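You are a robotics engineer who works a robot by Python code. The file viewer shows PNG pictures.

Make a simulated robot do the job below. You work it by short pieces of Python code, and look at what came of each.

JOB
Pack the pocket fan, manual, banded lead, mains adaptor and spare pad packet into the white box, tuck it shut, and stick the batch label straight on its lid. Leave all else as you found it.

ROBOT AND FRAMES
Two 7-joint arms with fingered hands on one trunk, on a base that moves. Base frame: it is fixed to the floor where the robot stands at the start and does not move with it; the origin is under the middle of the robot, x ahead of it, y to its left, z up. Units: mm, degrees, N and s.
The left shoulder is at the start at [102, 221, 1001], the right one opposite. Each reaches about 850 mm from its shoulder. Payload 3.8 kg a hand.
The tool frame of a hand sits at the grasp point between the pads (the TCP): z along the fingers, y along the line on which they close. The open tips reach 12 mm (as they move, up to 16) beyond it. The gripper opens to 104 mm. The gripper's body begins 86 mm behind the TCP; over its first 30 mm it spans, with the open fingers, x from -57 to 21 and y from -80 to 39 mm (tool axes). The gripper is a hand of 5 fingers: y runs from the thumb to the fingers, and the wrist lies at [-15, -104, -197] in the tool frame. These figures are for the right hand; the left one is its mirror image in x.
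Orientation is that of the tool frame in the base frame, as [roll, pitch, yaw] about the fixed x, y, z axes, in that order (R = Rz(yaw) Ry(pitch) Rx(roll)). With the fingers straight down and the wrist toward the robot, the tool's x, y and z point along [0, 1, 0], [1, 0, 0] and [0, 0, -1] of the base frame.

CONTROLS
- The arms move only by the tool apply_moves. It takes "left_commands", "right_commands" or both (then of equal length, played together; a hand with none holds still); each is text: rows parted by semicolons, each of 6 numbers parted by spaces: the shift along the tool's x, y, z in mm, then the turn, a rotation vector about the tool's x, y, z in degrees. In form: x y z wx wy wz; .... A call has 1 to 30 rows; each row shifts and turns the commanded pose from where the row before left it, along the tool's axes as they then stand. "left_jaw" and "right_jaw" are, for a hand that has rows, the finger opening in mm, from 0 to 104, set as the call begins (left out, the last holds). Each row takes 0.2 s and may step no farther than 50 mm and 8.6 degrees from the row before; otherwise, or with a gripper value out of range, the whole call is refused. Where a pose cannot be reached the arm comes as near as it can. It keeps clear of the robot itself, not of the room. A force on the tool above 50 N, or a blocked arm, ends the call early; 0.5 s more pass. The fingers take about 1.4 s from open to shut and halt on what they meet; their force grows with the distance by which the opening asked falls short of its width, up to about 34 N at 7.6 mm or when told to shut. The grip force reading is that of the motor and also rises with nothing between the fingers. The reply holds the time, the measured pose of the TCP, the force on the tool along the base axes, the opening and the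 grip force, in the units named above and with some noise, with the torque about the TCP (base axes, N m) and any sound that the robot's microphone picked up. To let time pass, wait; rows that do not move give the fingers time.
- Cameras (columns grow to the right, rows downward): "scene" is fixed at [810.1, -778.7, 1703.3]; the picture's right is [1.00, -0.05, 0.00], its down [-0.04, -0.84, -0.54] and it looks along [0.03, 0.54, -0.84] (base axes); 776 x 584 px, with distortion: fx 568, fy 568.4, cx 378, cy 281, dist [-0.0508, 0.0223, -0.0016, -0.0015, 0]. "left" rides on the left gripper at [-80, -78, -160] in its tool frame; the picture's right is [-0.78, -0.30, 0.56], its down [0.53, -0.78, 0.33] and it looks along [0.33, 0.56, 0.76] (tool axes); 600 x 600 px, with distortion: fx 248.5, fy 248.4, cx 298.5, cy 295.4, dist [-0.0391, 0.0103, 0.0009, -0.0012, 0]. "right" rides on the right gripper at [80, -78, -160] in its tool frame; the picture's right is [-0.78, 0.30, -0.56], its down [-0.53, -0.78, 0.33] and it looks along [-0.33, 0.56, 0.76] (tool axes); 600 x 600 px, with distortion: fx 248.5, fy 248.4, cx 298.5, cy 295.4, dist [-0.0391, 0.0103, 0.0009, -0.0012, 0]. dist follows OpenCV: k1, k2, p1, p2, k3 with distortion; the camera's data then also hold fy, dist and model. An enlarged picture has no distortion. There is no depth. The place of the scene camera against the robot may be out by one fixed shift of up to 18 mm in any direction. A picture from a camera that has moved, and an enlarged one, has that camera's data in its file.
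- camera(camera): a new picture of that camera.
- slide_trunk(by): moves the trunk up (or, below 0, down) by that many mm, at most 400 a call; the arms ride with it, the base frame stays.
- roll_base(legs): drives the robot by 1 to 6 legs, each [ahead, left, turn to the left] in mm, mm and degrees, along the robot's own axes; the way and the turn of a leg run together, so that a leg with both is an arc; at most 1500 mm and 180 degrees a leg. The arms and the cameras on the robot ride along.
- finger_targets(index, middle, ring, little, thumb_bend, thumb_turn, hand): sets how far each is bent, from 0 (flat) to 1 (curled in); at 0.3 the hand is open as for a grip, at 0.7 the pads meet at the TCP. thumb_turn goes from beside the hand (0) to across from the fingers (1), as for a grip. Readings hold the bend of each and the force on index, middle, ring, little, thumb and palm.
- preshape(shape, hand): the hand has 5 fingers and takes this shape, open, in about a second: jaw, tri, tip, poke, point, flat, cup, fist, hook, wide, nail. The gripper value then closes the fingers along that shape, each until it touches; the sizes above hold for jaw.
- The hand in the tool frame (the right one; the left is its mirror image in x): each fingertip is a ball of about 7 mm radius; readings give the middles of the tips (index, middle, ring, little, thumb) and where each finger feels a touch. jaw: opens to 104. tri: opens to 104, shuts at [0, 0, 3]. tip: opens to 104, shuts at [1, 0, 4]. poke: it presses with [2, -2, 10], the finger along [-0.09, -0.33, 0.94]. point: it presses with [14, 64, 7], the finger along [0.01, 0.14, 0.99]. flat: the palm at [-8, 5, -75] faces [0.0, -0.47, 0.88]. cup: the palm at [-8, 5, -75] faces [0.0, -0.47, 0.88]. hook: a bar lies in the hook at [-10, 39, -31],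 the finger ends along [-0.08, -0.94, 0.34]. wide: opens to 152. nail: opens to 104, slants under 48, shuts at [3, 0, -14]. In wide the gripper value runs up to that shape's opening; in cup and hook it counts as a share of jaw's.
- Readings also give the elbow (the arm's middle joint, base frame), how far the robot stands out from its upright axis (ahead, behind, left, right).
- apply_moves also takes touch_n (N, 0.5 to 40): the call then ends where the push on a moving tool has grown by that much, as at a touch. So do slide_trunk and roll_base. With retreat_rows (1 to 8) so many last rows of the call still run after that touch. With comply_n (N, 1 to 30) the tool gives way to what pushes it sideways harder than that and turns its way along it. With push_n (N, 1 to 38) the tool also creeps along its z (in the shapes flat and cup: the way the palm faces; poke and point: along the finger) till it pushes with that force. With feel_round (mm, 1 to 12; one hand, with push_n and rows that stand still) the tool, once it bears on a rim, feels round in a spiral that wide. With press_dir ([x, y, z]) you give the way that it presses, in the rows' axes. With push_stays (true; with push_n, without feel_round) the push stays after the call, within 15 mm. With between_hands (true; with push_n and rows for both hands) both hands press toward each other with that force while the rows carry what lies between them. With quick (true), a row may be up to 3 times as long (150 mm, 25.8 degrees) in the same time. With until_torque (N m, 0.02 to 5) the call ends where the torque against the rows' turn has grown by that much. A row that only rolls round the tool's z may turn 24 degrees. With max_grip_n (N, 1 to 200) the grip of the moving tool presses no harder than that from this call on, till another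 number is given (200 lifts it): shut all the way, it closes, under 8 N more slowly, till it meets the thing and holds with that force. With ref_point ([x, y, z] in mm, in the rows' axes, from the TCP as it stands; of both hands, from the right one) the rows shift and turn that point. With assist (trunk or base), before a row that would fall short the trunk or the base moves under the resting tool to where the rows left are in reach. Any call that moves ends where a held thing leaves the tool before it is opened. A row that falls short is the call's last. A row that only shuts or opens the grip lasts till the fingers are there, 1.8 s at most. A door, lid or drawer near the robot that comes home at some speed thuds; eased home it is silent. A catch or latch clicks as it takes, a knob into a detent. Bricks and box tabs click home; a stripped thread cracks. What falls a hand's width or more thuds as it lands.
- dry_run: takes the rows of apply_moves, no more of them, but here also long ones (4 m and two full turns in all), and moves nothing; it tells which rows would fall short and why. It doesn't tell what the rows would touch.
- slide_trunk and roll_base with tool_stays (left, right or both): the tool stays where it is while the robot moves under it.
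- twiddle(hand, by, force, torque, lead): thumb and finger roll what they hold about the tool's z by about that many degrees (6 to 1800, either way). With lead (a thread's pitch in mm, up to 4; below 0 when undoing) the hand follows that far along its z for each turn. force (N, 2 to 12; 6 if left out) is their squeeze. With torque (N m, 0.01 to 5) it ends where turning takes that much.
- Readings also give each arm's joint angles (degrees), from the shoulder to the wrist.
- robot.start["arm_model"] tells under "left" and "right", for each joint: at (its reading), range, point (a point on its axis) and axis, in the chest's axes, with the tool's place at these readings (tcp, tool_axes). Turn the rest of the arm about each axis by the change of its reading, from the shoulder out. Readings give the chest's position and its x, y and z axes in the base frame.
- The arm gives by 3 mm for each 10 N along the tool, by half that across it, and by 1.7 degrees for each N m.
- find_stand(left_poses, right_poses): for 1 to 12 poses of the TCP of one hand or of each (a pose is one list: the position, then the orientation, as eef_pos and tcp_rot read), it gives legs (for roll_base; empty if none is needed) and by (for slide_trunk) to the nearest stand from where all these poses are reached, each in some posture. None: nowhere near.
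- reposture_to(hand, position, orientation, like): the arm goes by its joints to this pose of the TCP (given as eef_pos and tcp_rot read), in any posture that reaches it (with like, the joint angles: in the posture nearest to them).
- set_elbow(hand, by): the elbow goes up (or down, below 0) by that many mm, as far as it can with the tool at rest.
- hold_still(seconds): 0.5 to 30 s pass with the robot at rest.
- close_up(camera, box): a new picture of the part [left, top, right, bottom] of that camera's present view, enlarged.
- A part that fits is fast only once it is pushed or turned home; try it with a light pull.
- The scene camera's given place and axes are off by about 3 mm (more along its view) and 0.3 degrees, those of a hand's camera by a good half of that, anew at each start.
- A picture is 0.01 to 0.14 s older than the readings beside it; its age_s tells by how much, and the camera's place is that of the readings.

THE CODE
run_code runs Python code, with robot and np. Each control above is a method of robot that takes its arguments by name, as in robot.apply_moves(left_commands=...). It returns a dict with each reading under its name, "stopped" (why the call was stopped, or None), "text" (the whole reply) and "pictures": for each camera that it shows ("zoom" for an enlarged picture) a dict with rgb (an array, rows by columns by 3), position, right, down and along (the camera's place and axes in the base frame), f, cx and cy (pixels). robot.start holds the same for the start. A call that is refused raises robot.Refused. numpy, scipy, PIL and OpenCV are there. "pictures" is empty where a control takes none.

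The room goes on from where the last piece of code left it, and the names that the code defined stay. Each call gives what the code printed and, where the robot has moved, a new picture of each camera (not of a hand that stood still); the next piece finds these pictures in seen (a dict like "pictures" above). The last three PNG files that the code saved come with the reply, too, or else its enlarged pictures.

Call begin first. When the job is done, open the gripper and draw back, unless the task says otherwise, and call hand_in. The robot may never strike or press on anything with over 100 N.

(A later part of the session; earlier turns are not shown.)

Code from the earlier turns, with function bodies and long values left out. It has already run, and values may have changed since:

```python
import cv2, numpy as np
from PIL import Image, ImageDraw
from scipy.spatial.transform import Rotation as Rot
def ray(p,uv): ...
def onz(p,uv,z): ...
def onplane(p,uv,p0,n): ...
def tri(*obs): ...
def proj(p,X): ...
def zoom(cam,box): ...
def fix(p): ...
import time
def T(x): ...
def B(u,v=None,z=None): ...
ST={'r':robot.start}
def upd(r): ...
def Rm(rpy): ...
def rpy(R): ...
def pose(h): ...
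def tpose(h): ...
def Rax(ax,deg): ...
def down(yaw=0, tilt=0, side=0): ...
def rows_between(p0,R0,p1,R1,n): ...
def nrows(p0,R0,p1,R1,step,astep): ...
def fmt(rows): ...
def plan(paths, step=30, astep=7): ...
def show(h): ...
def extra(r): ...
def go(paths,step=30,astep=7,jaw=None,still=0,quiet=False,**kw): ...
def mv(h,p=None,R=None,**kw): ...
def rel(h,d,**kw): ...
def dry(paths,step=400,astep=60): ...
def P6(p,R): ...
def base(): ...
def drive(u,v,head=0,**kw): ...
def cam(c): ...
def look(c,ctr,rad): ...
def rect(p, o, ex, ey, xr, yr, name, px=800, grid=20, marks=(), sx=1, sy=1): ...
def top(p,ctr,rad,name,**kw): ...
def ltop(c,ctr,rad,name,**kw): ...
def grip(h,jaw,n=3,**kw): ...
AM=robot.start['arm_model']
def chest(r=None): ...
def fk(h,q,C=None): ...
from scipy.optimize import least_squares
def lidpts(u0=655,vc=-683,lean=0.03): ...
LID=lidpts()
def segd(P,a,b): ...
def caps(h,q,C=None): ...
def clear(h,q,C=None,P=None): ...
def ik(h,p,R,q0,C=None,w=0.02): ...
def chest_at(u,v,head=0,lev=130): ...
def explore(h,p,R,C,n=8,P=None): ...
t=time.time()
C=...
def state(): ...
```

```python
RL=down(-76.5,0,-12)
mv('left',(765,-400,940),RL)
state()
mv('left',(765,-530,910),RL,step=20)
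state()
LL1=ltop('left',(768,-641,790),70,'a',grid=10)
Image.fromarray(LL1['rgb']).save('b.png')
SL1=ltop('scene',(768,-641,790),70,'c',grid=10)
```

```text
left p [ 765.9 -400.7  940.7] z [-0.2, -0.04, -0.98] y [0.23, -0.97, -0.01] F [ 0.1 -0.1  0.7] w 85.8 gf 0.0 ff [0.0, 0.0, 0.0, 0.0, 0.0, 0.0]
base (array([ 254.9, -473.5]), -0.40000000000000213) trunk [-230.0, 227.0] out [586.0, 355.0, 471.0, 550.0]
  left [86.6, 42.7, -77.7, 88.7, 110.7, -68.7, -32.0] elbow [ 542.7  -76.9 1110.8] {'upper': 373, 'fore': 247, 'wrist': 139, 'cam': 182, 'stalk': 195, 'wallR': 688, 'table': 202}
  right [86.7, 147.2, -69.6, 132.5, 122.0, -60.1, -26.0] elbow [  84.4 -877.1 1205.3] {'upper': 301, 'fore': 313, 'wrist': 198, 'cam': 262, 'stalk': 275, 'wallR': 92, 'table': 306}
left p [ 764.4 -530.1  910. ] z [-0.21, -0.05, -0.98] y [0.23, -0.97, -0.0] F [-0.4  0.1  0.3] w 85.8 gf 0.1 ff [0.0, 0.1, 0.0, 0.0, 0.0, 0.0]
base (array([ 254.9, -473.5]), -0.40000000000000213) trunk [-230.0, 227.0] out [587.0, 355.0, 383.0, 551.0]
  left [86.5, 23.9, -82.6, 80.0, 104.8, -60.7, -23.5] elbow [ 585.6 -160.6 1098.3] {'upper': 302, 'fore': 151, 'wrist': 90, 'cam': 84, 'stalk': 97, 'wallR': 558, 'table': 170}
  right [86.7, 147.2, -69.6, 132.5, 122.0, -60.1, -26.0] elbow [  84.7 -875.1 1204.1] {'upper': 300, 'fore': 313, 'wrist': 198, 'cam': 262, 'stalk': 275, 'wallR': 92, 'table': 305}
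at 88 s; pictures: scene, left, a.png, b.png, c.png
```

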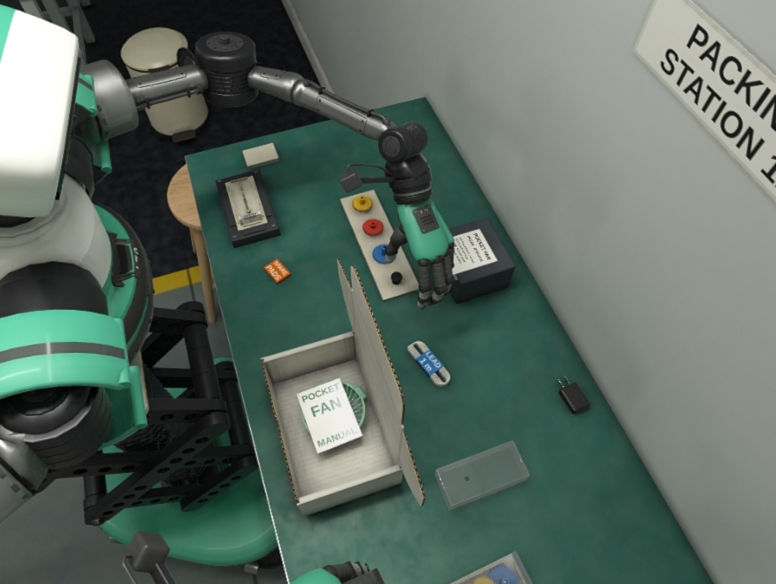

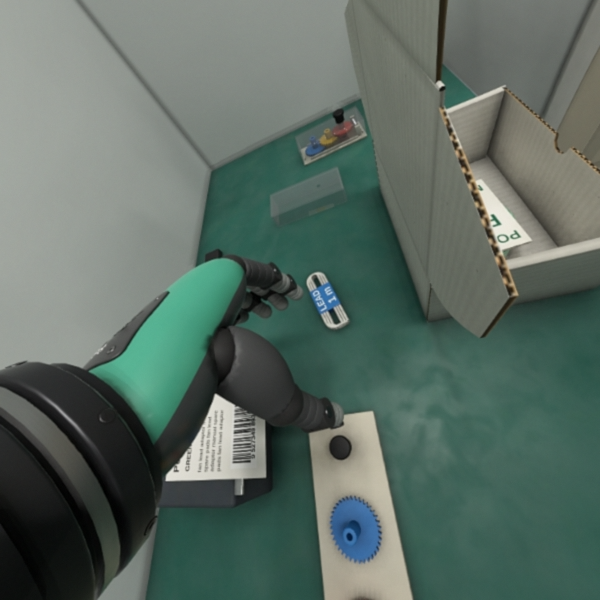

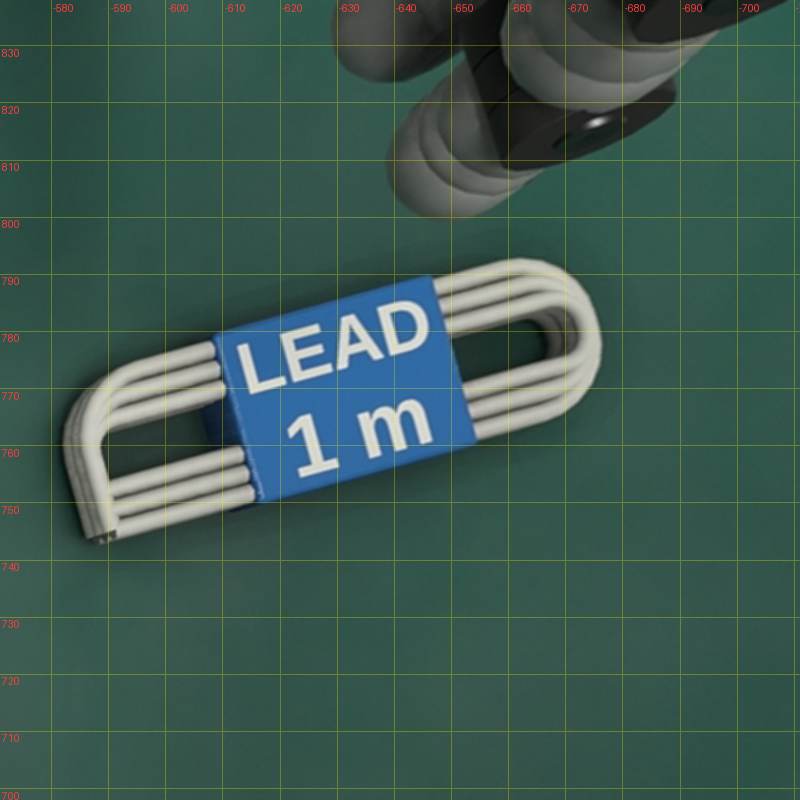

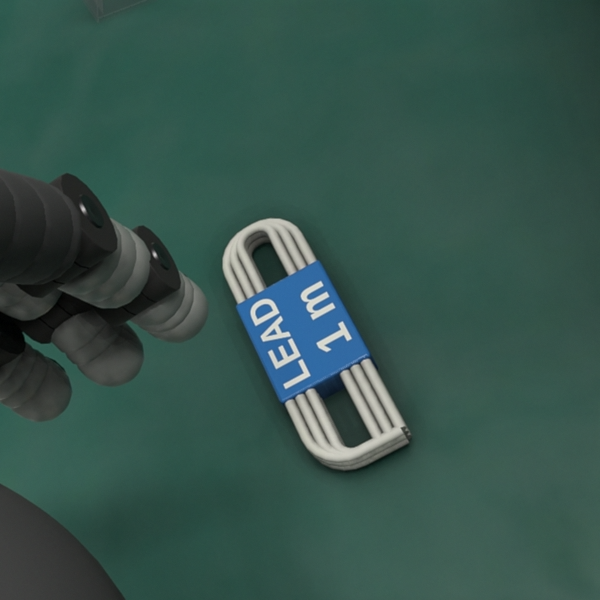

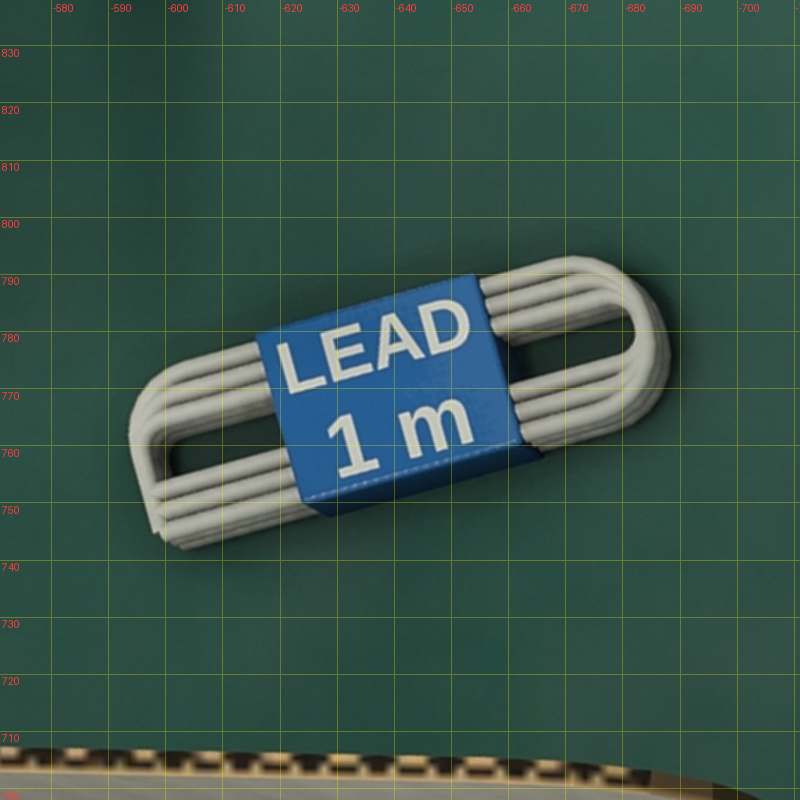

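```python
r=upd(robot.preshape(shape='wide',hand='left'))
RL=down(-75,1,-7)
mv('left',(775,-630,850),down(-75,1,-12),jaw=112,step=15)
mv('left',(768,-630,812),RL,step=5,touch_n=3)
state()
r=mv('left',(768,-630,785),RL,step=3,touch_n=2.5)
print(r['left_fingertips'],r.get('left_touch'))
LL2=ltop('left',(768,-631,790),80,'a',grid=10)
```

```text
left p [ 776.3 -632.1  850.4] z [-0.19, -0.07, -0.98] y [0.26, -0.96, 0.02] F [-1.4 -0.3  1.3] w 110.3 gf 0.0 ff [0.0, 0.0, 0.0, 0.0, 0.0, 0.0]
left p [ 766.9 -628.9  811.8] z [-0.12, -0.05, -0.99] y [0.26, -0.97, 0.02] F [ 0.8 -0.  -0.7] w 109.6 gf 0.0 ff [0.1, 0.0, 0.0, 0.0, 0.0, 0.1]
base (array([ 254.9, -473.5]), -0.40000000000000213) trunk [-230.0, 227.0] out [582.0, 355.0, 338.0, 550.0]
  left [79.2, 6.6, -88.4, 65.0, 94.5, -47.6, -22.6] elbow [ 588.9 -246.  1057.9] {'upper': 209, 'fore': 50, 'wrist': 72, 'cam': 3, 'stalk': 16, 'wallR': 461, 'table': 74}
  right [86.7, 147.1, -69.6, 132.5, 121.9, -60.1, -26.0] elbow [  84.1 -874.6 1203.1] {'upper': 301, 'fore': 313, 'wrist': 198, 'cam': 261, 'stalk': 274, 'wallR': 92, 'table': 306}
STOPPED stopped in row 9 (left hand): the force on the tool changed by as much as was asked; the commanded pose now lies on the row's line, as far along as the tool got
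left p [ 769.5 -627.9  790.1] z [-0.11, -0.05, -0.99] y [0.25, -0.97, 0.02] F [-0.6  1.1  1.3] w 109.9 gf 0.0 ff [0.0, 1.7, 0.1, 0.0, 0.0, 0.0]
[[-6.1, 62.3, 0.9], [10.6, 63.0, 1.4], [28.1, 63.7, -1.5], [43.7, 61.2, -21.8], [0.5, -64.3, 0.5]] [None, [15.2, 65.8, 8.3], None, None, None]
at 96 s; pictures: scene, left, a.png
```

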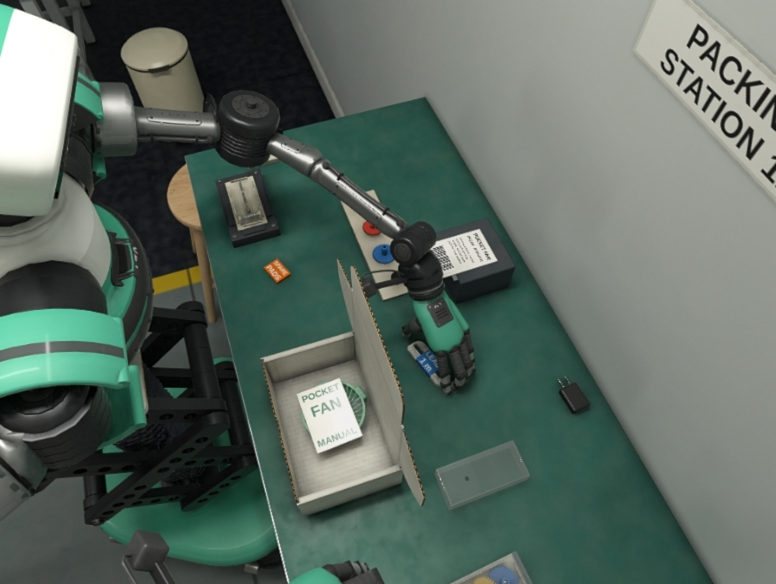

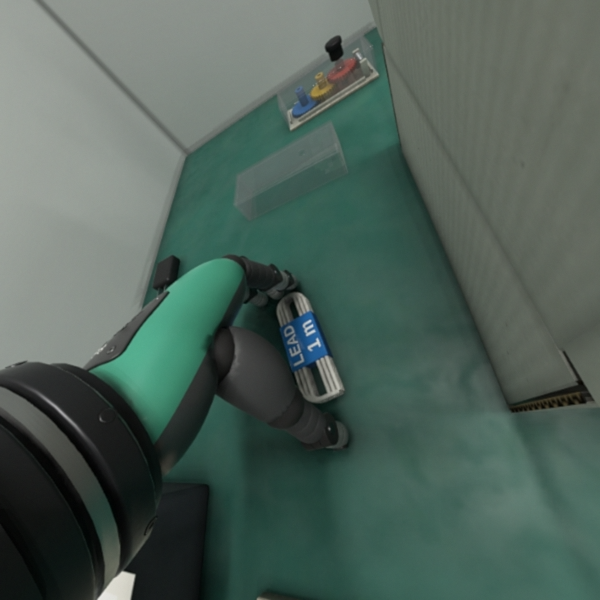

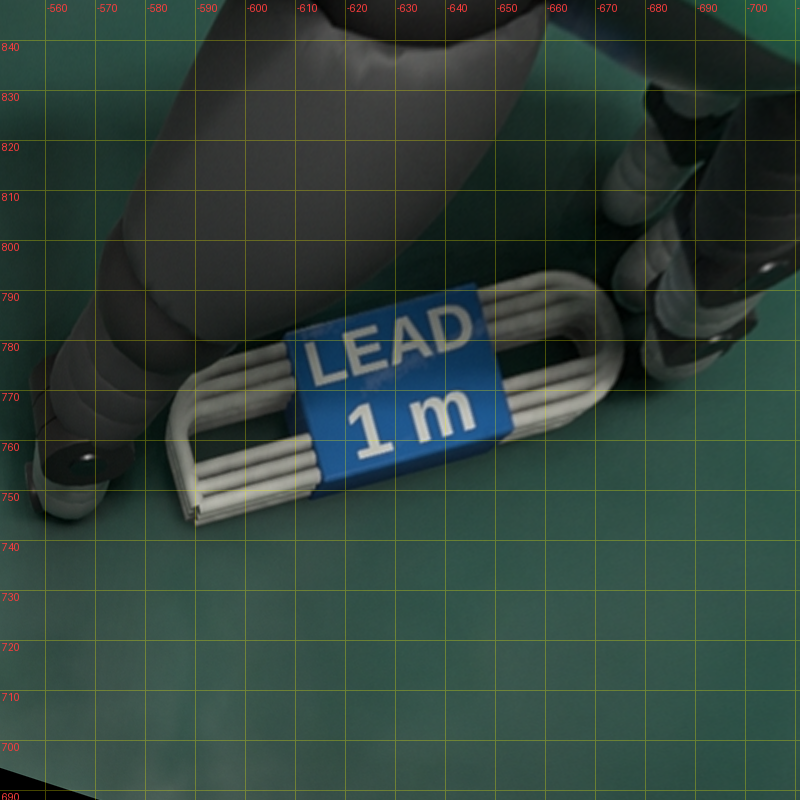

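```python
mv('left',(769,-631,792.5),RL,step=2,still=1)
grip('left',70,n=7,max_grip_n=10,push_n=1.5)
mv('left',(775,-631,830),down(-75,1,-10),step=6,still=2)
print(ST['r']['left_fingertips'],ST['r'].get('left_touch'))
```

```text
left p [ 768.2 -632.4  792.4] z [-0.11, -0.04, -0.99] y [0.26, -0.96, 0.01] F [-0.2  0.2  0.5] w 109.8 gf 0.1 ff [0.0, 0.0, 0.0, 0.0, 0.1, 0.0]
left p [ 768.7 -633.1  793.2] z [-0.11, -0.05, -0.99] y [0.27, -0.96, 0.02] F [-0.1  0.2  2. ] w 86.2 gf 9.8 ff [6.0, 4.5, 0.0, 0.0, 9.2, 0.1]
  tips [[-6.5, 46.7, 4.3], [11.1, 47.5, 4.0], [27.8, 40.7, -0.3], [43.9, 42.1, -12.4], [1.0, -53.9, 3.3]] touch [[-6.3, 42.5, 4.1], [12.3, 43.6, 6.7], None, None, [-0.1, -48.2, 1.1]] None
left p [ 775.5 -629.2  828.9] z [-0.17, -0.06, -0.98] y [0.25, -0.97, 0.01] F [-0.3 -0.2 -0.3] w 88.3 gf 9.9 ff [6.4, 2.8, 0.1, 0.0, 8.9, 0.1]
[[-6.5, 46.7, 4.3], [11.1, 47.5, 4.0], [27.7, 40.3, -0.3], [43.9, 42.1, -12.4], [1.0, -53.9, 3.3]] [[-5.8, 41.6, 3.8], [10.7, 41.8, 4.1], None, None, [0.4, -47.9, 1.5]]
at 101 s; pictures: scene, left
```

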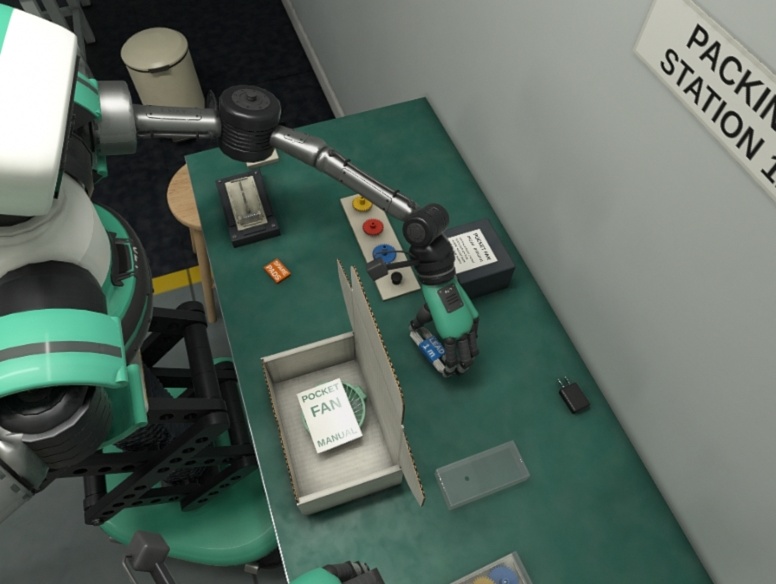

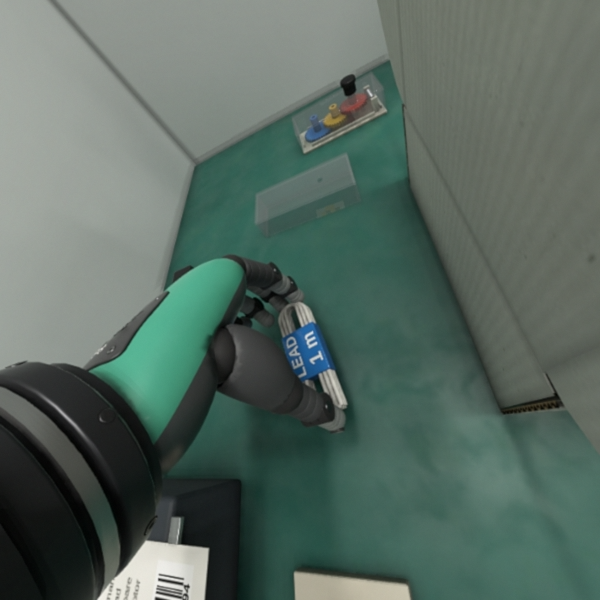

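```python
path=[((775,-620,910),down(-75,1,-12)),((765,-380,930),down(-75,0,-10)),((570,-370,930),down(-88)),((568,-668,920),down(-88))]
dry({'left':path+[((572,-668,825),down(-88))]})
go({'left':path},step=25)
state();print(ST['r'].get('left_touch'))
LB4=ltop('left',(571,-691,870),150,'a')
```

```text
every row is in reach
left fingertips at the last pose, as now bent (base frame): [[750.0, -521.0, 821.0], [766.0, -517.0, 821.0], [780.0, -505.0, 825.0], [795.0, -502.0, 837.0], [723.0, -425.0, 822.0]]
left p [ 567.3 -670.4  918.3] z [0.0, 0.0, -1.0] y [0.04, -1.0, -0.0] F [-0.1  1.   0.3] w 86.7 gf 10.0 ff [6.4, 2.2, 0.0, 0.0, 8.3, 0.0]
base (array([ 254.9, -473.5]), -0.40000000000000213) trunk [-229.0, 227.0] out [398.0, 355.0, 338.0, 550.0]
  left [85.8, 8.7, -86.5, 107.9, 71.5, -59.0, 12.7] elbow [ 597.5 -235.5 1093.7] {'upper': 230, 'fore': 45, 'wrist': 27, 'cam': 148, 'stalk': 81, 'wallR': 413, 'table': 185}
  right [88.2, 146.6, -70.1, 132.5, 120.8, -61.1, -25.2] elbow [  82.7 -876.2 1198.9] {'upper': 301, 'fore': 312, 'wrist': 197, 'cam': 261, 'stalk': 274, 'wallR': 94, 'table': 306}
[[-6.1, 40.9, 5.0], [10.9, 41.3, 2.2], None, None, [0.3, -49.1, 2.2]]
at 108 s; pictures: scene, left, a.png
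```

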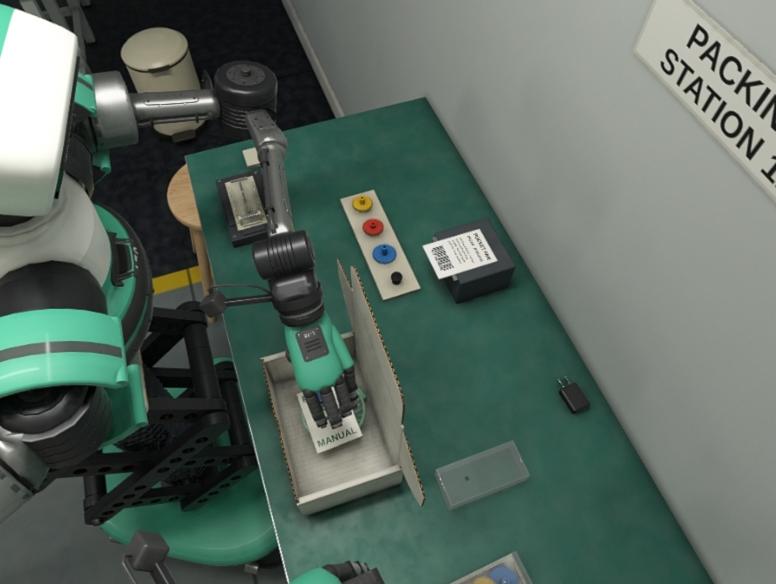

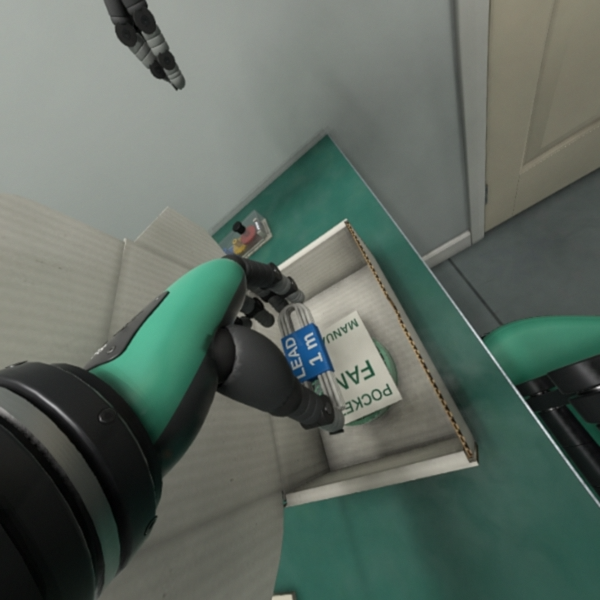

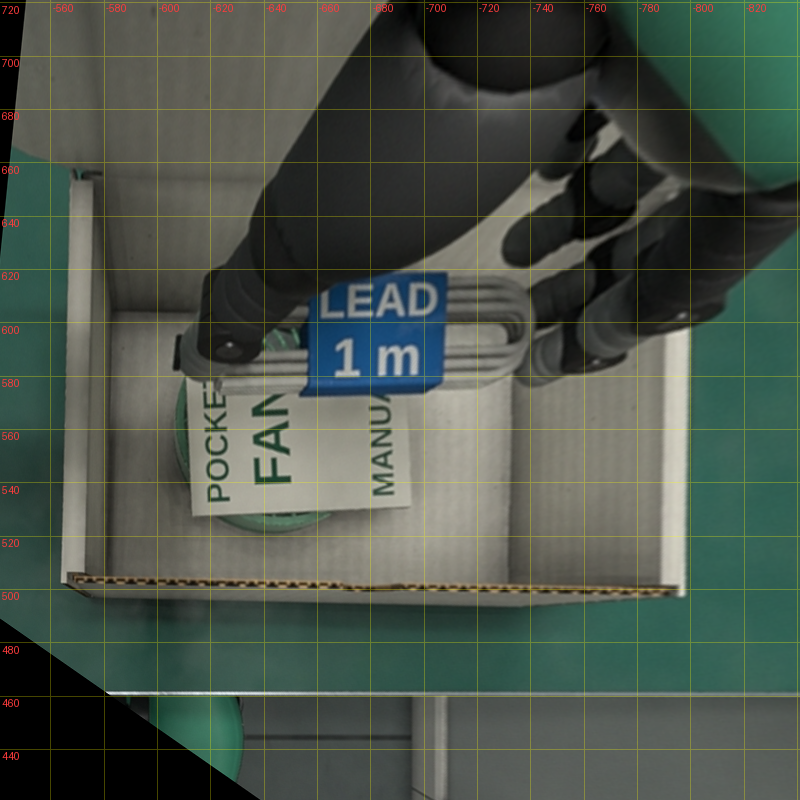

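```python
mv('left',(572,-669,840),down(-89),step=12)
mv('left',(572,-669,812),down(-89),step=3,touch_n=2)
p=tpose('left')[0]
mv('left',(572,-669,p[2]+1.0),down(-89),step=3)
grip('left',106,n=3)
go({'left':[((571,-669,850),down(-89)),((565,-669,930),down(-89)),((560,-400,940),down(-80))]},step=22)
```

```text
left p [ 573.6 -667.6  841.1] z [0.0, 0.0, -1.0] y [0.02, -1.0, -0.0] F [ 1.1  0.7 -0.3] w 85.0 gf 10.6 ff [6.6, 2.2, 0.0, 0.0, 8.6, 0.0]
STOPPED stopped in row 7 (left hand): the force on the tool changed by as much as was asked; the commanded pose now lies on the row's line, as far along as the tool got
left p [ 571.6 -669.3  828.3] z [0.0, 0.0, -1.0] y [0.02, -1.0, -0.0] F [0.2 0.2 1.2] w 84.9 gf 10.3 ff [6.3, 2.1, 0.0, 0.0, 8.6, 0.1]
left p [ 573.3 -668.1  828.4] z [0.0, -0.01, -1.0] y [0.01, -1.0, 0.01] F [0.7 0.2 0.6] w 84.9 gf 10.0 ff [6.4, 2.1, 0.1, 0.0, 8.5, 0.0]
left p [ 573.1 -668.2  828.5] z [0.0, -0.01, -1.0] y [0.01, -1.0, 0.01] F [-0.3  0.3 -0.6] w 103.5 gf 0.1 ff [0.0, 0.0, 0.1, 0.0, 0.0, 0.0]
  tips [[-6.4, 55.7, 3.8], [11.3, 60.4, 4.4], [28.7, 59.6, 0.5], [43.3, 58.4, -19.8], [-0.3, -59.6, 0.7]] touch None None
left p [ 560.1 -401.3  942.8] z [-0.0, 0.0, -1.0] y [0.17, -0.99, -0.01] F [-0.9 -0.7  0.3] w 103.5 gf 0.0 ff [0.1, 0.0, 0.0, 0.1, 0.1, 0.0]
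at 118 s; pictures: scene, left
```

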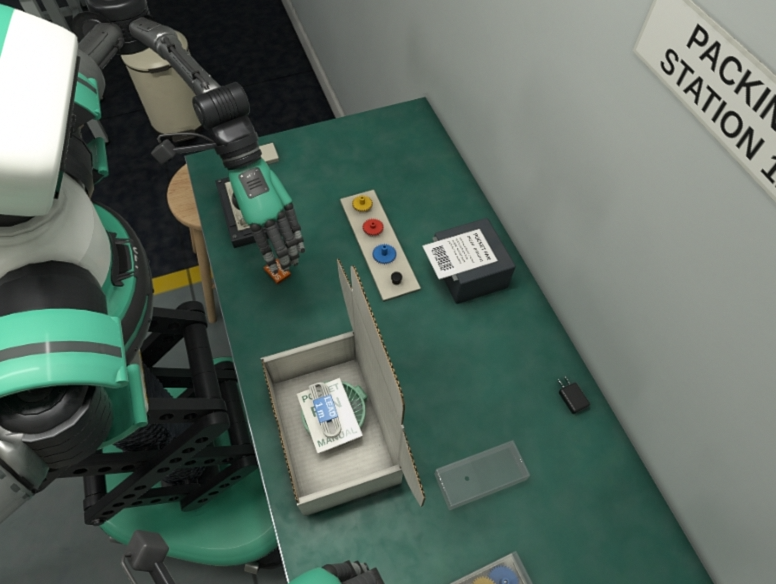

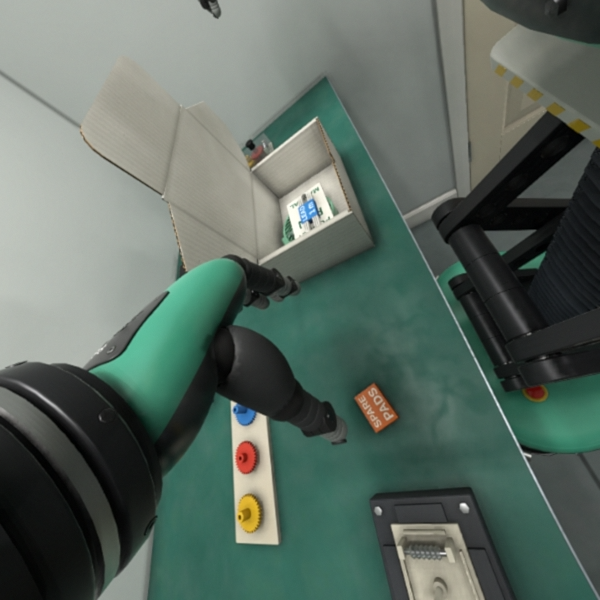

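```python
LP1=ltop('left',(567,-355,787),50,'a',grid=10)
RLid=look('right',(655,-683,960),230);LLid=look('left',(655,-683,960),200)
Image.fromarray(np.hstack([RLid['rgb'],LLid['rgb']])).save('b.png')
rect(RLid,(652,-683,870),(0.022,1,0),(0.04,0,1),(-200,200),(-100,240),'c',sx=-1,px=1000)
```

```text
at 118 s; pictures: a.png, b.png, c.png
```

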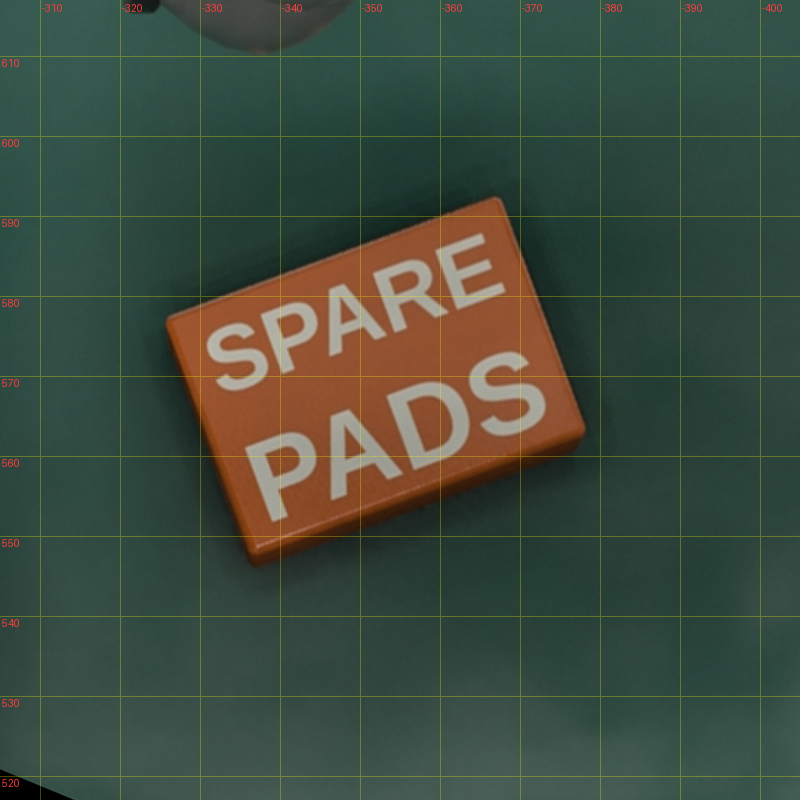

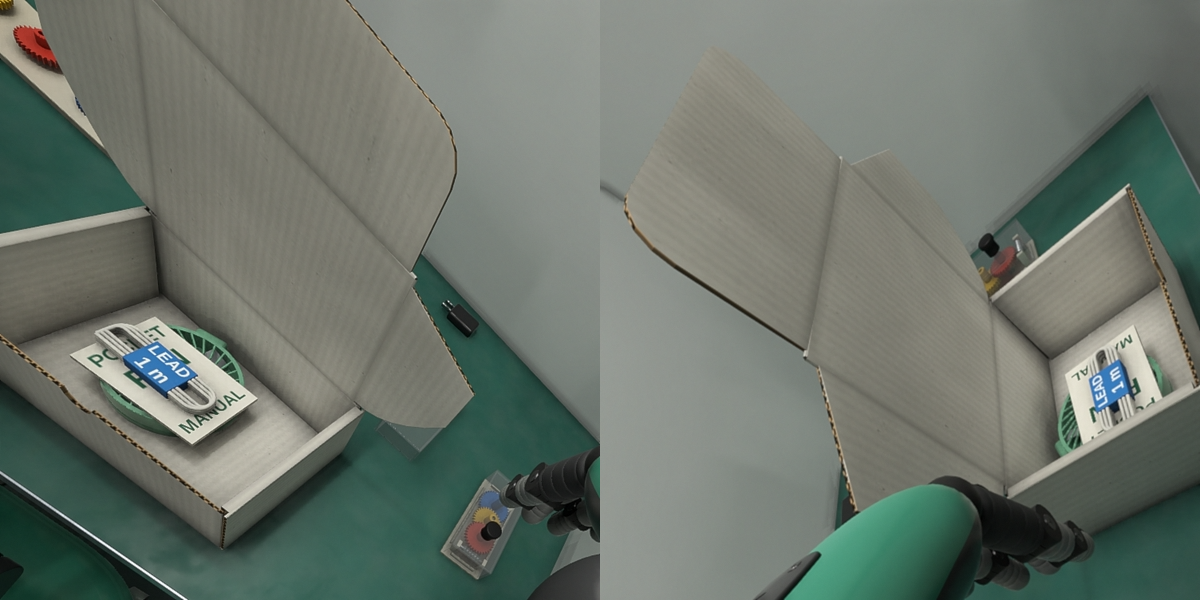

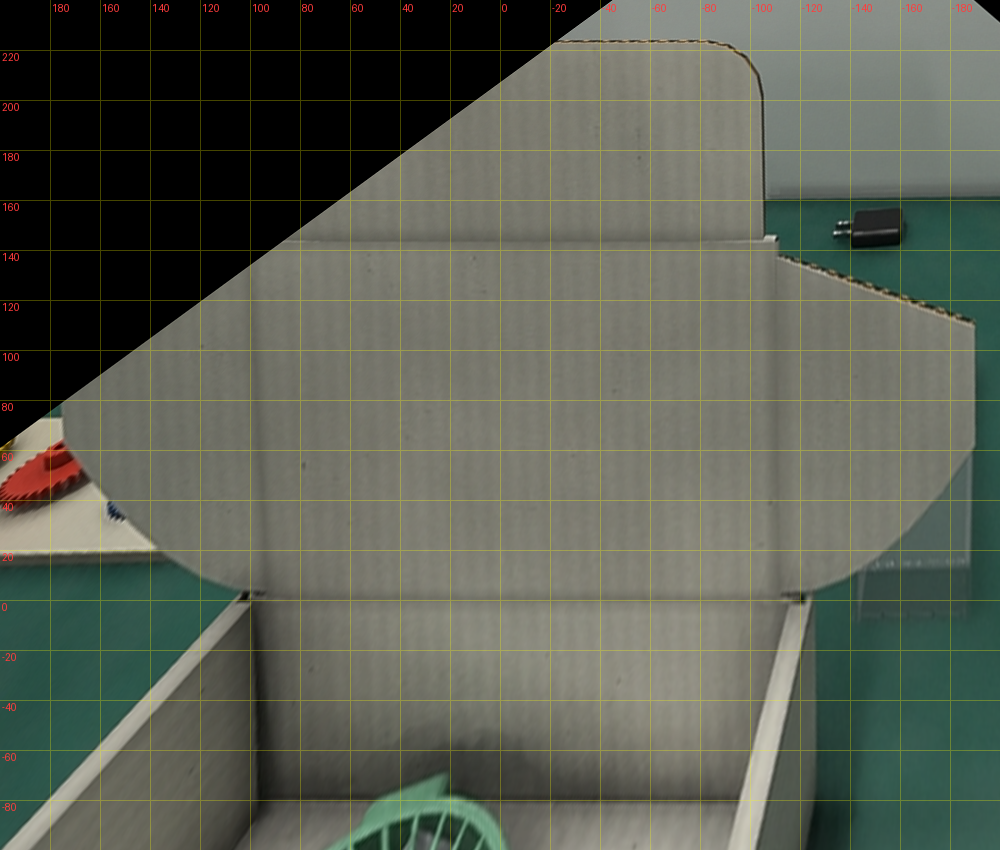

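```python
def lidpts(vc=-683):
    P=[]
    for v in np.r_[np.arange(-180,181,10),-183,183]:
        a=abs(v);w=a-104
        zt=1094 if a<=100 else 1008-w*27/78
        zb=780 if a<=118 else 870+np.interp(w,[0,20,40,60,78],[2,7,18,38,62])
        for z in np.r_[np.arange(zb,zt,10),zt]: P.append((652+0.022*v+max(0,z-870)*0.04,vc+v,z))
    return np.array(P)
LID=lidpts()
for lev in (130,180):
  for v in (-540,-600):
    C=chest_at(258,v,0,lev)
    for yaw,tl,sd in((10,0,15),(20,5,15),(10,5,25)):
        print('right',lev,v,yaw,tl,sd);explore('right',(972,-780,797),down(yaw,tl,sd),C,n=4)
```

```text
right 130 -540 10 0 15
   3 [ 72.  28. -62.  38.  84. -46.  -8.] elbow [ 557. -874. 1047.] {'upper': 60, 'fore': 3, 'wrist': 179, 'cam': 206, 'stalk': 219, 'wallR': 186, 'table': 56}
   -30 [ 62.  15. -14.  38.  44. -58. -15.] elbow [ 554. -831. 1008.] {'upper': 46, 'fore': -30, 'wrist': 179, 'cam': 206, 'stalk': 219, 'wallR': 204, 'table': 56}
right 130 -540 20 5 15
   -1 [ 71.  25. -55.  32.  92. -48. -30.] elbow [ 560. -865. 1043.] {'upper': 55, 'fore': -1, 'wrist': 181, 'cam': 190, 'stalk': 203, 'wallR': 184, 'table': 54}
   -26 [ 64.  14.  -7.  32.  49. -59. -35.] elbow [ 559. -828. 1016.] {'upper': 42, 'fore': -26, 'wrist': 181, 'cam': 190, 'stalk': 203, 'wallR': 184, 'table': 54}
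right 130 -540 10 5 25
   -10 [ 68.  27. -51.  34.  95. -45. -21.] elbow [ 551. -873. 1032.] {'upper': 58, 'fore': -10, 'wrist': 173, 'cam': 197, 'stalk': 210, 'wallR': 170, 'table': 46}
   -36 [ 61.  14.  -3.  34.  52. -58. -26.] elbow [ 552. -832. 1005.] {'upper': 47, 'fore': -36, 'wrist': 173, 'cam': 197, 'stalk': 210, 'wallR': 170, 'table': 46}
right 130 -600 10 0 15
   15 [ 72.  25. -65.  43.  78. -44.   4.] elbow [ 562. -920. 1043.] {'upper': 67, 'fore': 15, 'wrist': 179, 'cam': 206, 'stalk': 219, 'wallR': 139, 'table': 56}
   -29 [ 60.  12. -19.  43.  41. -57.  -7.] elbow [ 552. -873.  997.] {'upper': 47, 'fore': -29, 'wrist': 179, 'cam': 206, 'stalk': 219, 'wallR': 187, 'table': 56}
right 130 -600 20 5 15
   12 [ 70.  24. -59.  39.  87. -44. -18.] elbow [ 560. -917. 1036.] {'upper': 64, 'fore': 12, 'wrist': 181, 'cam': 190, 'stalk': 203, 'wallR': 143, 'table': 54}
   -27 [ 60.  11. -14.  39.  48. -57. -25.] elbow [ 553. -872.  999.] {'upper': 46, 'fore': -27, 'wrist': 181, 'cam': 190, 'stalk': 203, 'wallR': 184, 'table': 54}
right 130 -600 10 5 25
   13 [ 67.  26. -56.  42.  89. -41.  -9.] elbow [ 550. -927. 1025.] {'upper': 71, 'fore': 13, 'wrist': 173, 'cam': 197, 'stalk': 210, 'wallR': 133, 'table': 46}
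   -25 [ 57.  12. -10.  42.  50. -55. -16.] elbow [ 544. -876.  986.] {'upper': 54, 'fore': -25, 'wrist': 173, 'cam': 197, 'stalk': 210, 'wallR': 170, 'table': 46}
right 180 -540 10 0 15
  none
right 180 -540 20 5 15
  none
right 180 -540 10 5 25
  none
right 180 -600 10 0 15
   23 [ 72.   9. -62.  12.  90. -39. -20.] elbow [ 572. -843. 1099.] {'upper': 50, 'fore': 23, 'wrist': 179, 'cam': 205, 'stalk': 218, 'wallR': 204, 'table': 56}
   22 [ 70.   6. -22.  12.  52. -43. -23.] elbow [ 572. -841. 1099.] {'upper': 49, 'fore': 22, 'wrist': 179, 'cam': 205, 'stalk': 218, 'wallR': 204, 'table': 56}
right 180 -600 20 5 15
  none
right 180 -600 10 5 25
  none
at 118 s; pictures: none, as the robot has not moved
```

```python
mv('left',(600,-280,950),down(-70))
for p in [(600,-920,1070),(720,-900,1070),(830,-860,1050)]:
    mv('right',p,down(10,5,8),step=30);state()
```

```text
left p [ 599.5 -279.4  950.7] z [-0.0, -0.0, -1.0] y [0.34, -0.94, 0.0] F [ 0.  -1.4 -0.4] w 103.5 gf 0.1 ff [0.0, 0.1, 0.1, 0.1, 0.0, 0.0]
right p [ 601.1 -918.5 1070.1] z [0.06, 0.16, -0.99] y [0.98, 0.17, 0.08] F [-0.3 -0.  -0.6] w 103.6 gf 0.1 ff [0.0, 0.0, 0.1, 0.0, 0.0, 0.1]
base (array([ 254.9, -473.5]), -0.40000000000000213) trunk [-229.0, 227.0] out [418.0, 355.0, 582.0, 557.0]
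  left [78.6, 92.7, -71.8, 138.8, 106.7, -55.1, -28.6] elbow [ 326.6   43.9 1154.3] {'upper': 406, 'fore': 332, 'wrist': 207, 'cam': 310, 'stalk': 311, 'wallR': 808, 'table': 216}
  right [86.2, 124.9, -64.8, 121.5, 119.7, -59.9, -11.4] elbow [ 166.4 -948.6 1192.8] {'upper': 300, 'fore': 263, 'wrist': 148, 'cam': 202, 'stalk': 215, 'wallR': 85, 'table': 315}
right p [ 720.2 -901.  1070. ] z [0.06, 0.15, -0.99] y [0.98, 0.17, 0.09] F [0.1 0.1 0. ] w 103.6 gf 0.0 ff [0.0, 0.0, 0.0, 0.0, 0.0, 0.1]
base (array([ 254.9, -473.5]), -0.40000000000000213) trunk [-229.0, 227.0] out [537.0, 355.0, 582.0, 571.0]
  left [78.6, 92.7, -71.8, 138.8, 106.7, -55.1, -28.6] elbow [ 326.6   43.9 1154.3] {'upper': 406, 'fore': 332, 'wrist': 207, 'cam': 310, 'stalk': 311, 'wallR': 808, 'table': 216}
  right [77.4, 99.8, -55.0, 107.4, 105.5, -61.0, 0.6] elbow [ 290.9 -986.3 1174.9] {'upper': 300, 'fore': 203, 'wrist': 122, 'cam': 134, 'stalk': 147, 'wallR': 75, 'table': 315}
right p [ 829.3 -859.4 1050.3] z [0.06, 0.15, -0.99] y [0.98, 0.17, 0.09] F [-0.  -0.1 -0.5] w 103.6 gf 0.1 ff [0.0, 0.0, 0.0, 0.0, 0.0, 0.0]
base (array([ 254.9, -473.5]), -0.40000000000000213) trunk [-229.0, 227.0] out [646.0, 355.0, 581.0, 560.0]
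  left [78.3, 92.5, -72.1, 138.6, 106.4, -54.8, -28.7] elbow [ 326.8   40.2 1156.3] {'upper': 408, 'fore': 331, 'wrist': 206, 'cam': 310, 'stalk': 310, 'wallR': 807, 'table': 216}
  right [79.4, 75.0, -55.0, 91.7, 89.3, -64.8, 6.5] elbow [ 407.5 -968.6 1141.4] {'upper': 250, 'fore': 148, 'wrist': 137, 'cam': 112, 'stalk': 125, 'wallR': 90, 'table': 302}
at 124 s; pictures: scene, right, left
```

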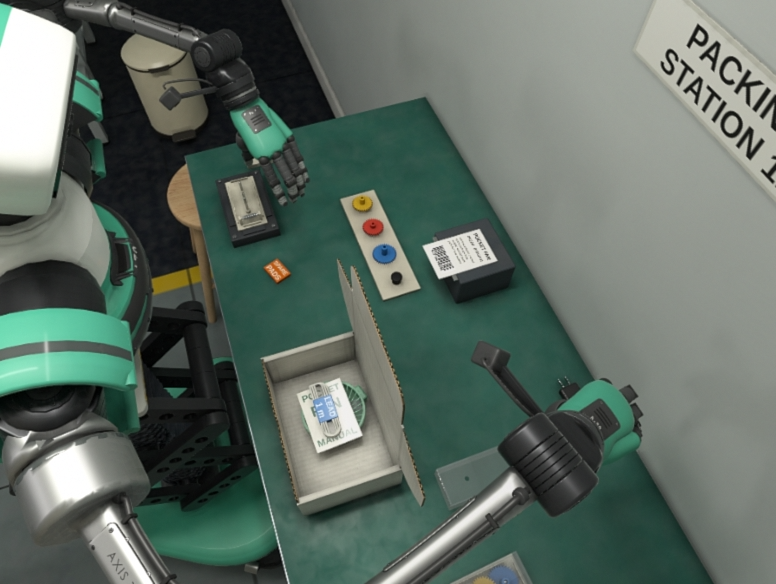

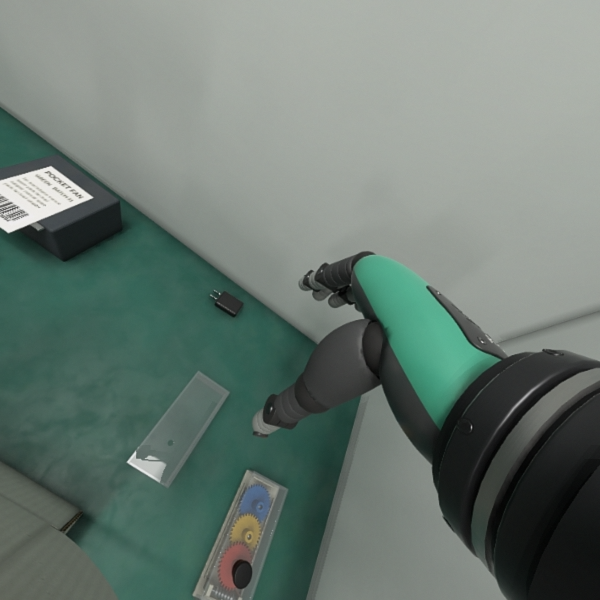

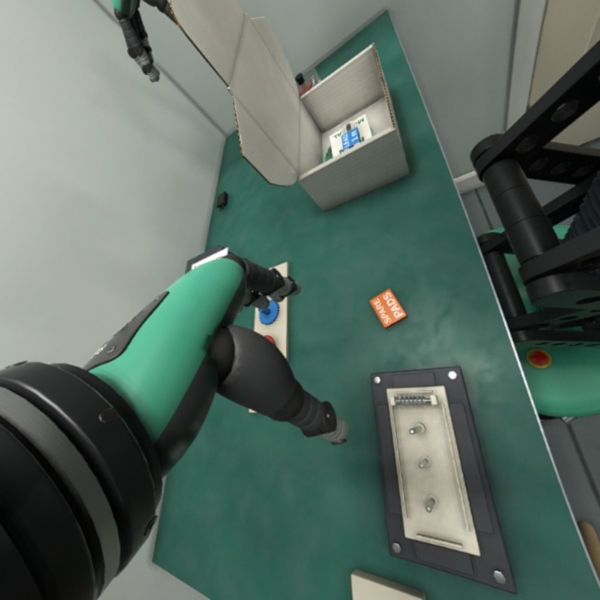

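```python
RA=down(5,5,8)
mv('right',(935,-790,950),RA,step=25,jaw=60);state()
drive(262,-570,0,tool_stays='right');state();show('right')
RA1=ltop('right',(972,-780,795),55,'a',grid=10)
Image.fromarray(RA1['rgb']).save('b.png')
```

```text
right p [ 933.8 -790.   949.7] z [0.07, 0.15, -0.99] y [0.99, 0.09, 0.09] F [-0.1 -0.2 -1.2] w 59.5 gf 0.0 ff [0.0, 0.1, 0.0, 0.0, 0.0, 0.1]
base (array([ 255. , -473.4]), -0.40000000000000213) trunk [-229.0, 227.0] out [743.0, 354.0, 582.0, 508.0]
  left [78.5, 92.6, -71.9, 138.7, 106.6, -55.0, -28.7] elbow [ 326.6   41.1 1157.2] {'upper': 406, 'fore': 331, 'wrist': 206, 'cam': 310, 'stalk': 310, 'wallR': 807, 'table': 217}
  right [78.5, 53.2, -63.4, 74.0, 74.1, -54.5, 14.5] elbow [ 498.3 -911.  1100.3] {'upper': 146, 'fore': 54, 'wrist': 126, 'cam': 149, 'stalk': 162, 'wallR': 147, 'table': 212}
base (array([ 265.7, -566.7]), -0.3000000000000007) None
base (array([ 265.7, -566.7]), -0.3000000000000007) trunk [-230.0, 227.0] out [735.0, 356.0, 582.0, 493.0]
  left [78.5, 92.6, -71.9, 138.7, 106.6, -55.0, -28.7] elbow [ 338.3  -56.7 1155.3] {'upper': 357, 'fore': 250, 'wrist': 115, 'cam': 237, 'stalk': 227, 'wallR': 710, 'table': 216}
  right [78.5, 47.5, -65.1, 82.7, 62.7, -57.7, 30.9] elbow [ 526.  -987.7 1091.1] {'upper': 155, 'fore': 85, 'wrist': 125, 'cam': 148, 'stalk': 161, 'wallR': 71, 'table': 211}
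right p [ 933.7 -792.6  950.2] z [0.07, 0.15, -0.99] y [0.99, 0.09, 0.09] F [0.1 0.6 0.2] w 59.5 gf 0.1 ff [0.1, 0.0, 0.0, 0.0, 0.0, 0.0]
at 129 s; pictures: scene, right, left, a.png, b.png
```

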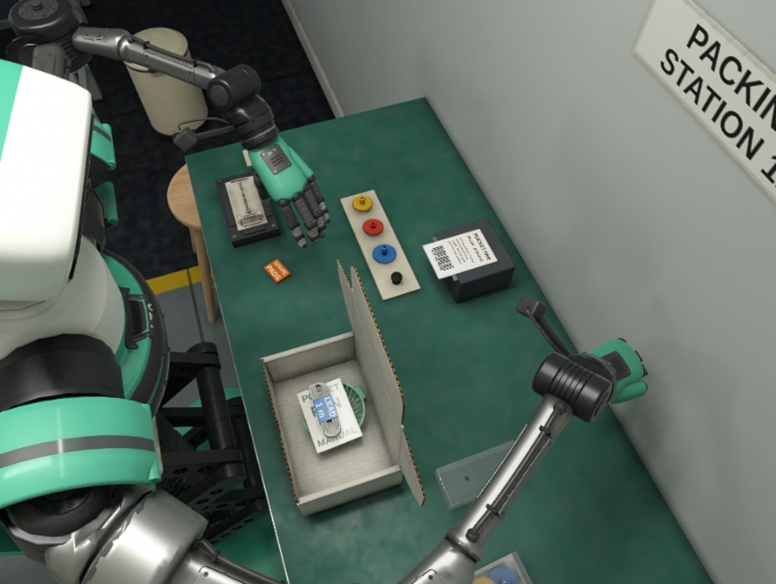

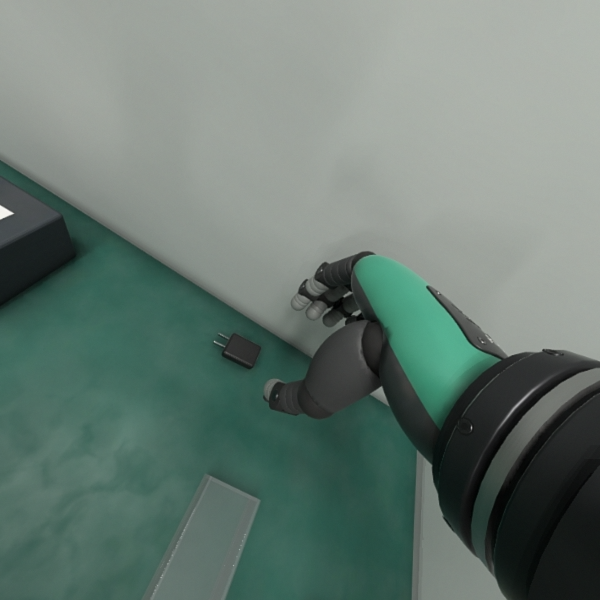

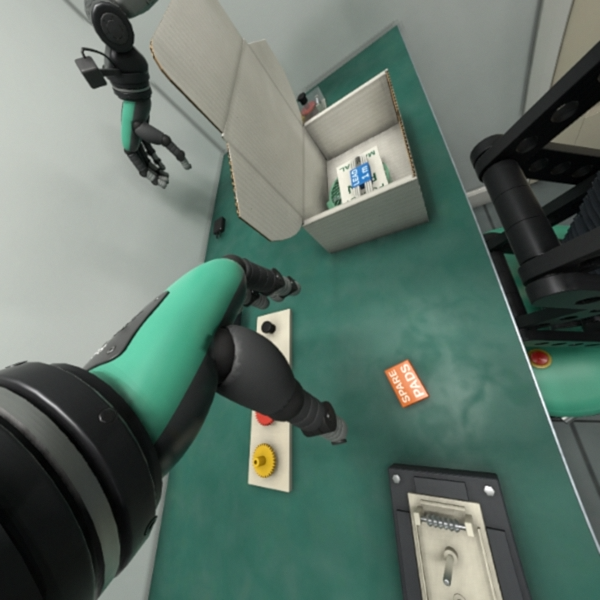

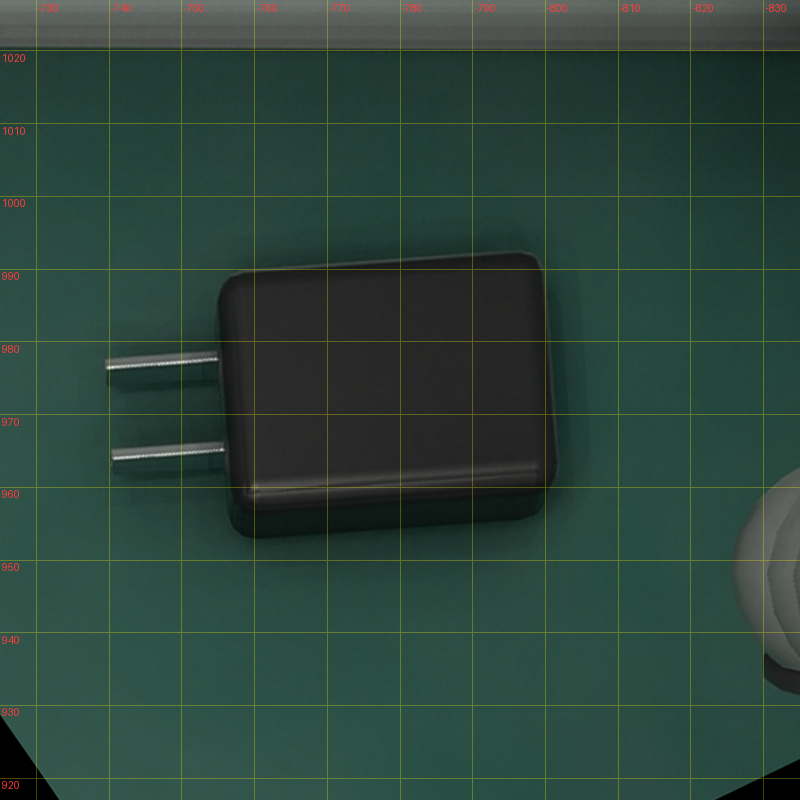

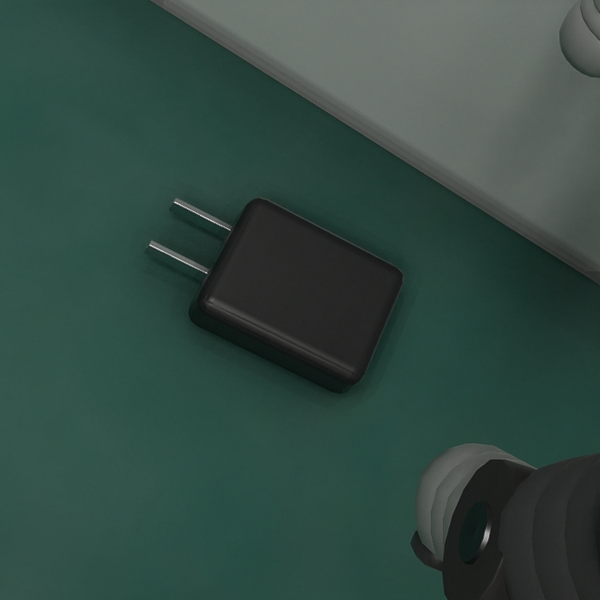

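```python
RA=down(4,4,5)
mv('right',(970,-776,870),RA,step=15,jaw=52);state()
mv('right',(974,-775,825),RA,step=5,touch_n=3);state()
print(ST['r']['right_fingertips'])
z=look('scene',(680,-880,1010),150);Image.fromarray(z['rgb']).save('a.png')
```

```text
right p [ 969.6 -775.1  869.4] z [0.07, 0.09, -0.99] y [0.99, 0.07, 0.07] F [ 0.2  0.  -0.2] w 51.8 gf 0.1 ff [0.0, 0.0, 0.0, 0.0, 0.0, 0.0]
base (array([ 265.7, -566.6]), -0.3000000000000007) trunk [-230.0, 227.0] out [770.0, 356.0, 582.0, 447.0]
  left [78.5, 92.6, -71.9, 138.7, 106.6, -55.0, -28.7] elbow [ 338.3  -56.7 1155.3] {'upper': 357, 'fore': 250, 'wrist': 115, 'cam': 237, 'stalk': 227, 'wallR': 710, 'table': 216}
  right [75.1, 36.3, -68.1, 67.7, 55.5, -51.2, 30.2] elbow [ 551.1 -942.3 1064.7] {'upper': 97, 'fore': 44, 'wrist': 150, 'cam': 189, 'stalk': 202, 'wallR': 117, 'table': 132}
STOPPED stopped in row 5 (right hand): the force on the tool changed by as much as was asked; the commanded pose now lies on the row's line, as far along as the tool got
right p [ 971.9 -775.2  853.1] z [0.07, 0.09, -0.99] y [0.99, 0.07, 0.08] F [-1.9 -0.3 -0.6] w 51.1 gf 0.0 ff [0.0, 1.7, 0.1, 0.0, 0.0, 0.1]
base (array([ 265.7, -566.6]), -0.3000000000000007) trunk [-230.0, 227.0] out [770.0, 356.0, 582.0, 443.0]
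  left [78.5, 92.6, -71.9, 138.7, 106.6, -55.0, -28.7] elbow [ 338.3  -56.7 1155.3] {'upper': 357, 'fore': 250, 'wrist': 115, 'cam': 237, 'stalk': 228, 'wallR': 710, 'table': 216}
  right [73.6, 35.5, -68.1, 66.1, 54.6, -49.2, 30.0] elbow [ 547.2 -937.2 1056.6] {'upper': 92, 'fore': 33, 'wrist': 152, 'cam': 190, 'stalk': 203, 'wallR': 121, 'table': 115}
[[6.5, 32.8, 3.9], [-11.2, 33.5, 5.2], [-27.4, 33.7, -0.2], [-42.9, 35.1, -11.5], [0.1, -33.3, 3.1]]
at 132 s; pictures: scene, right, a.png
```

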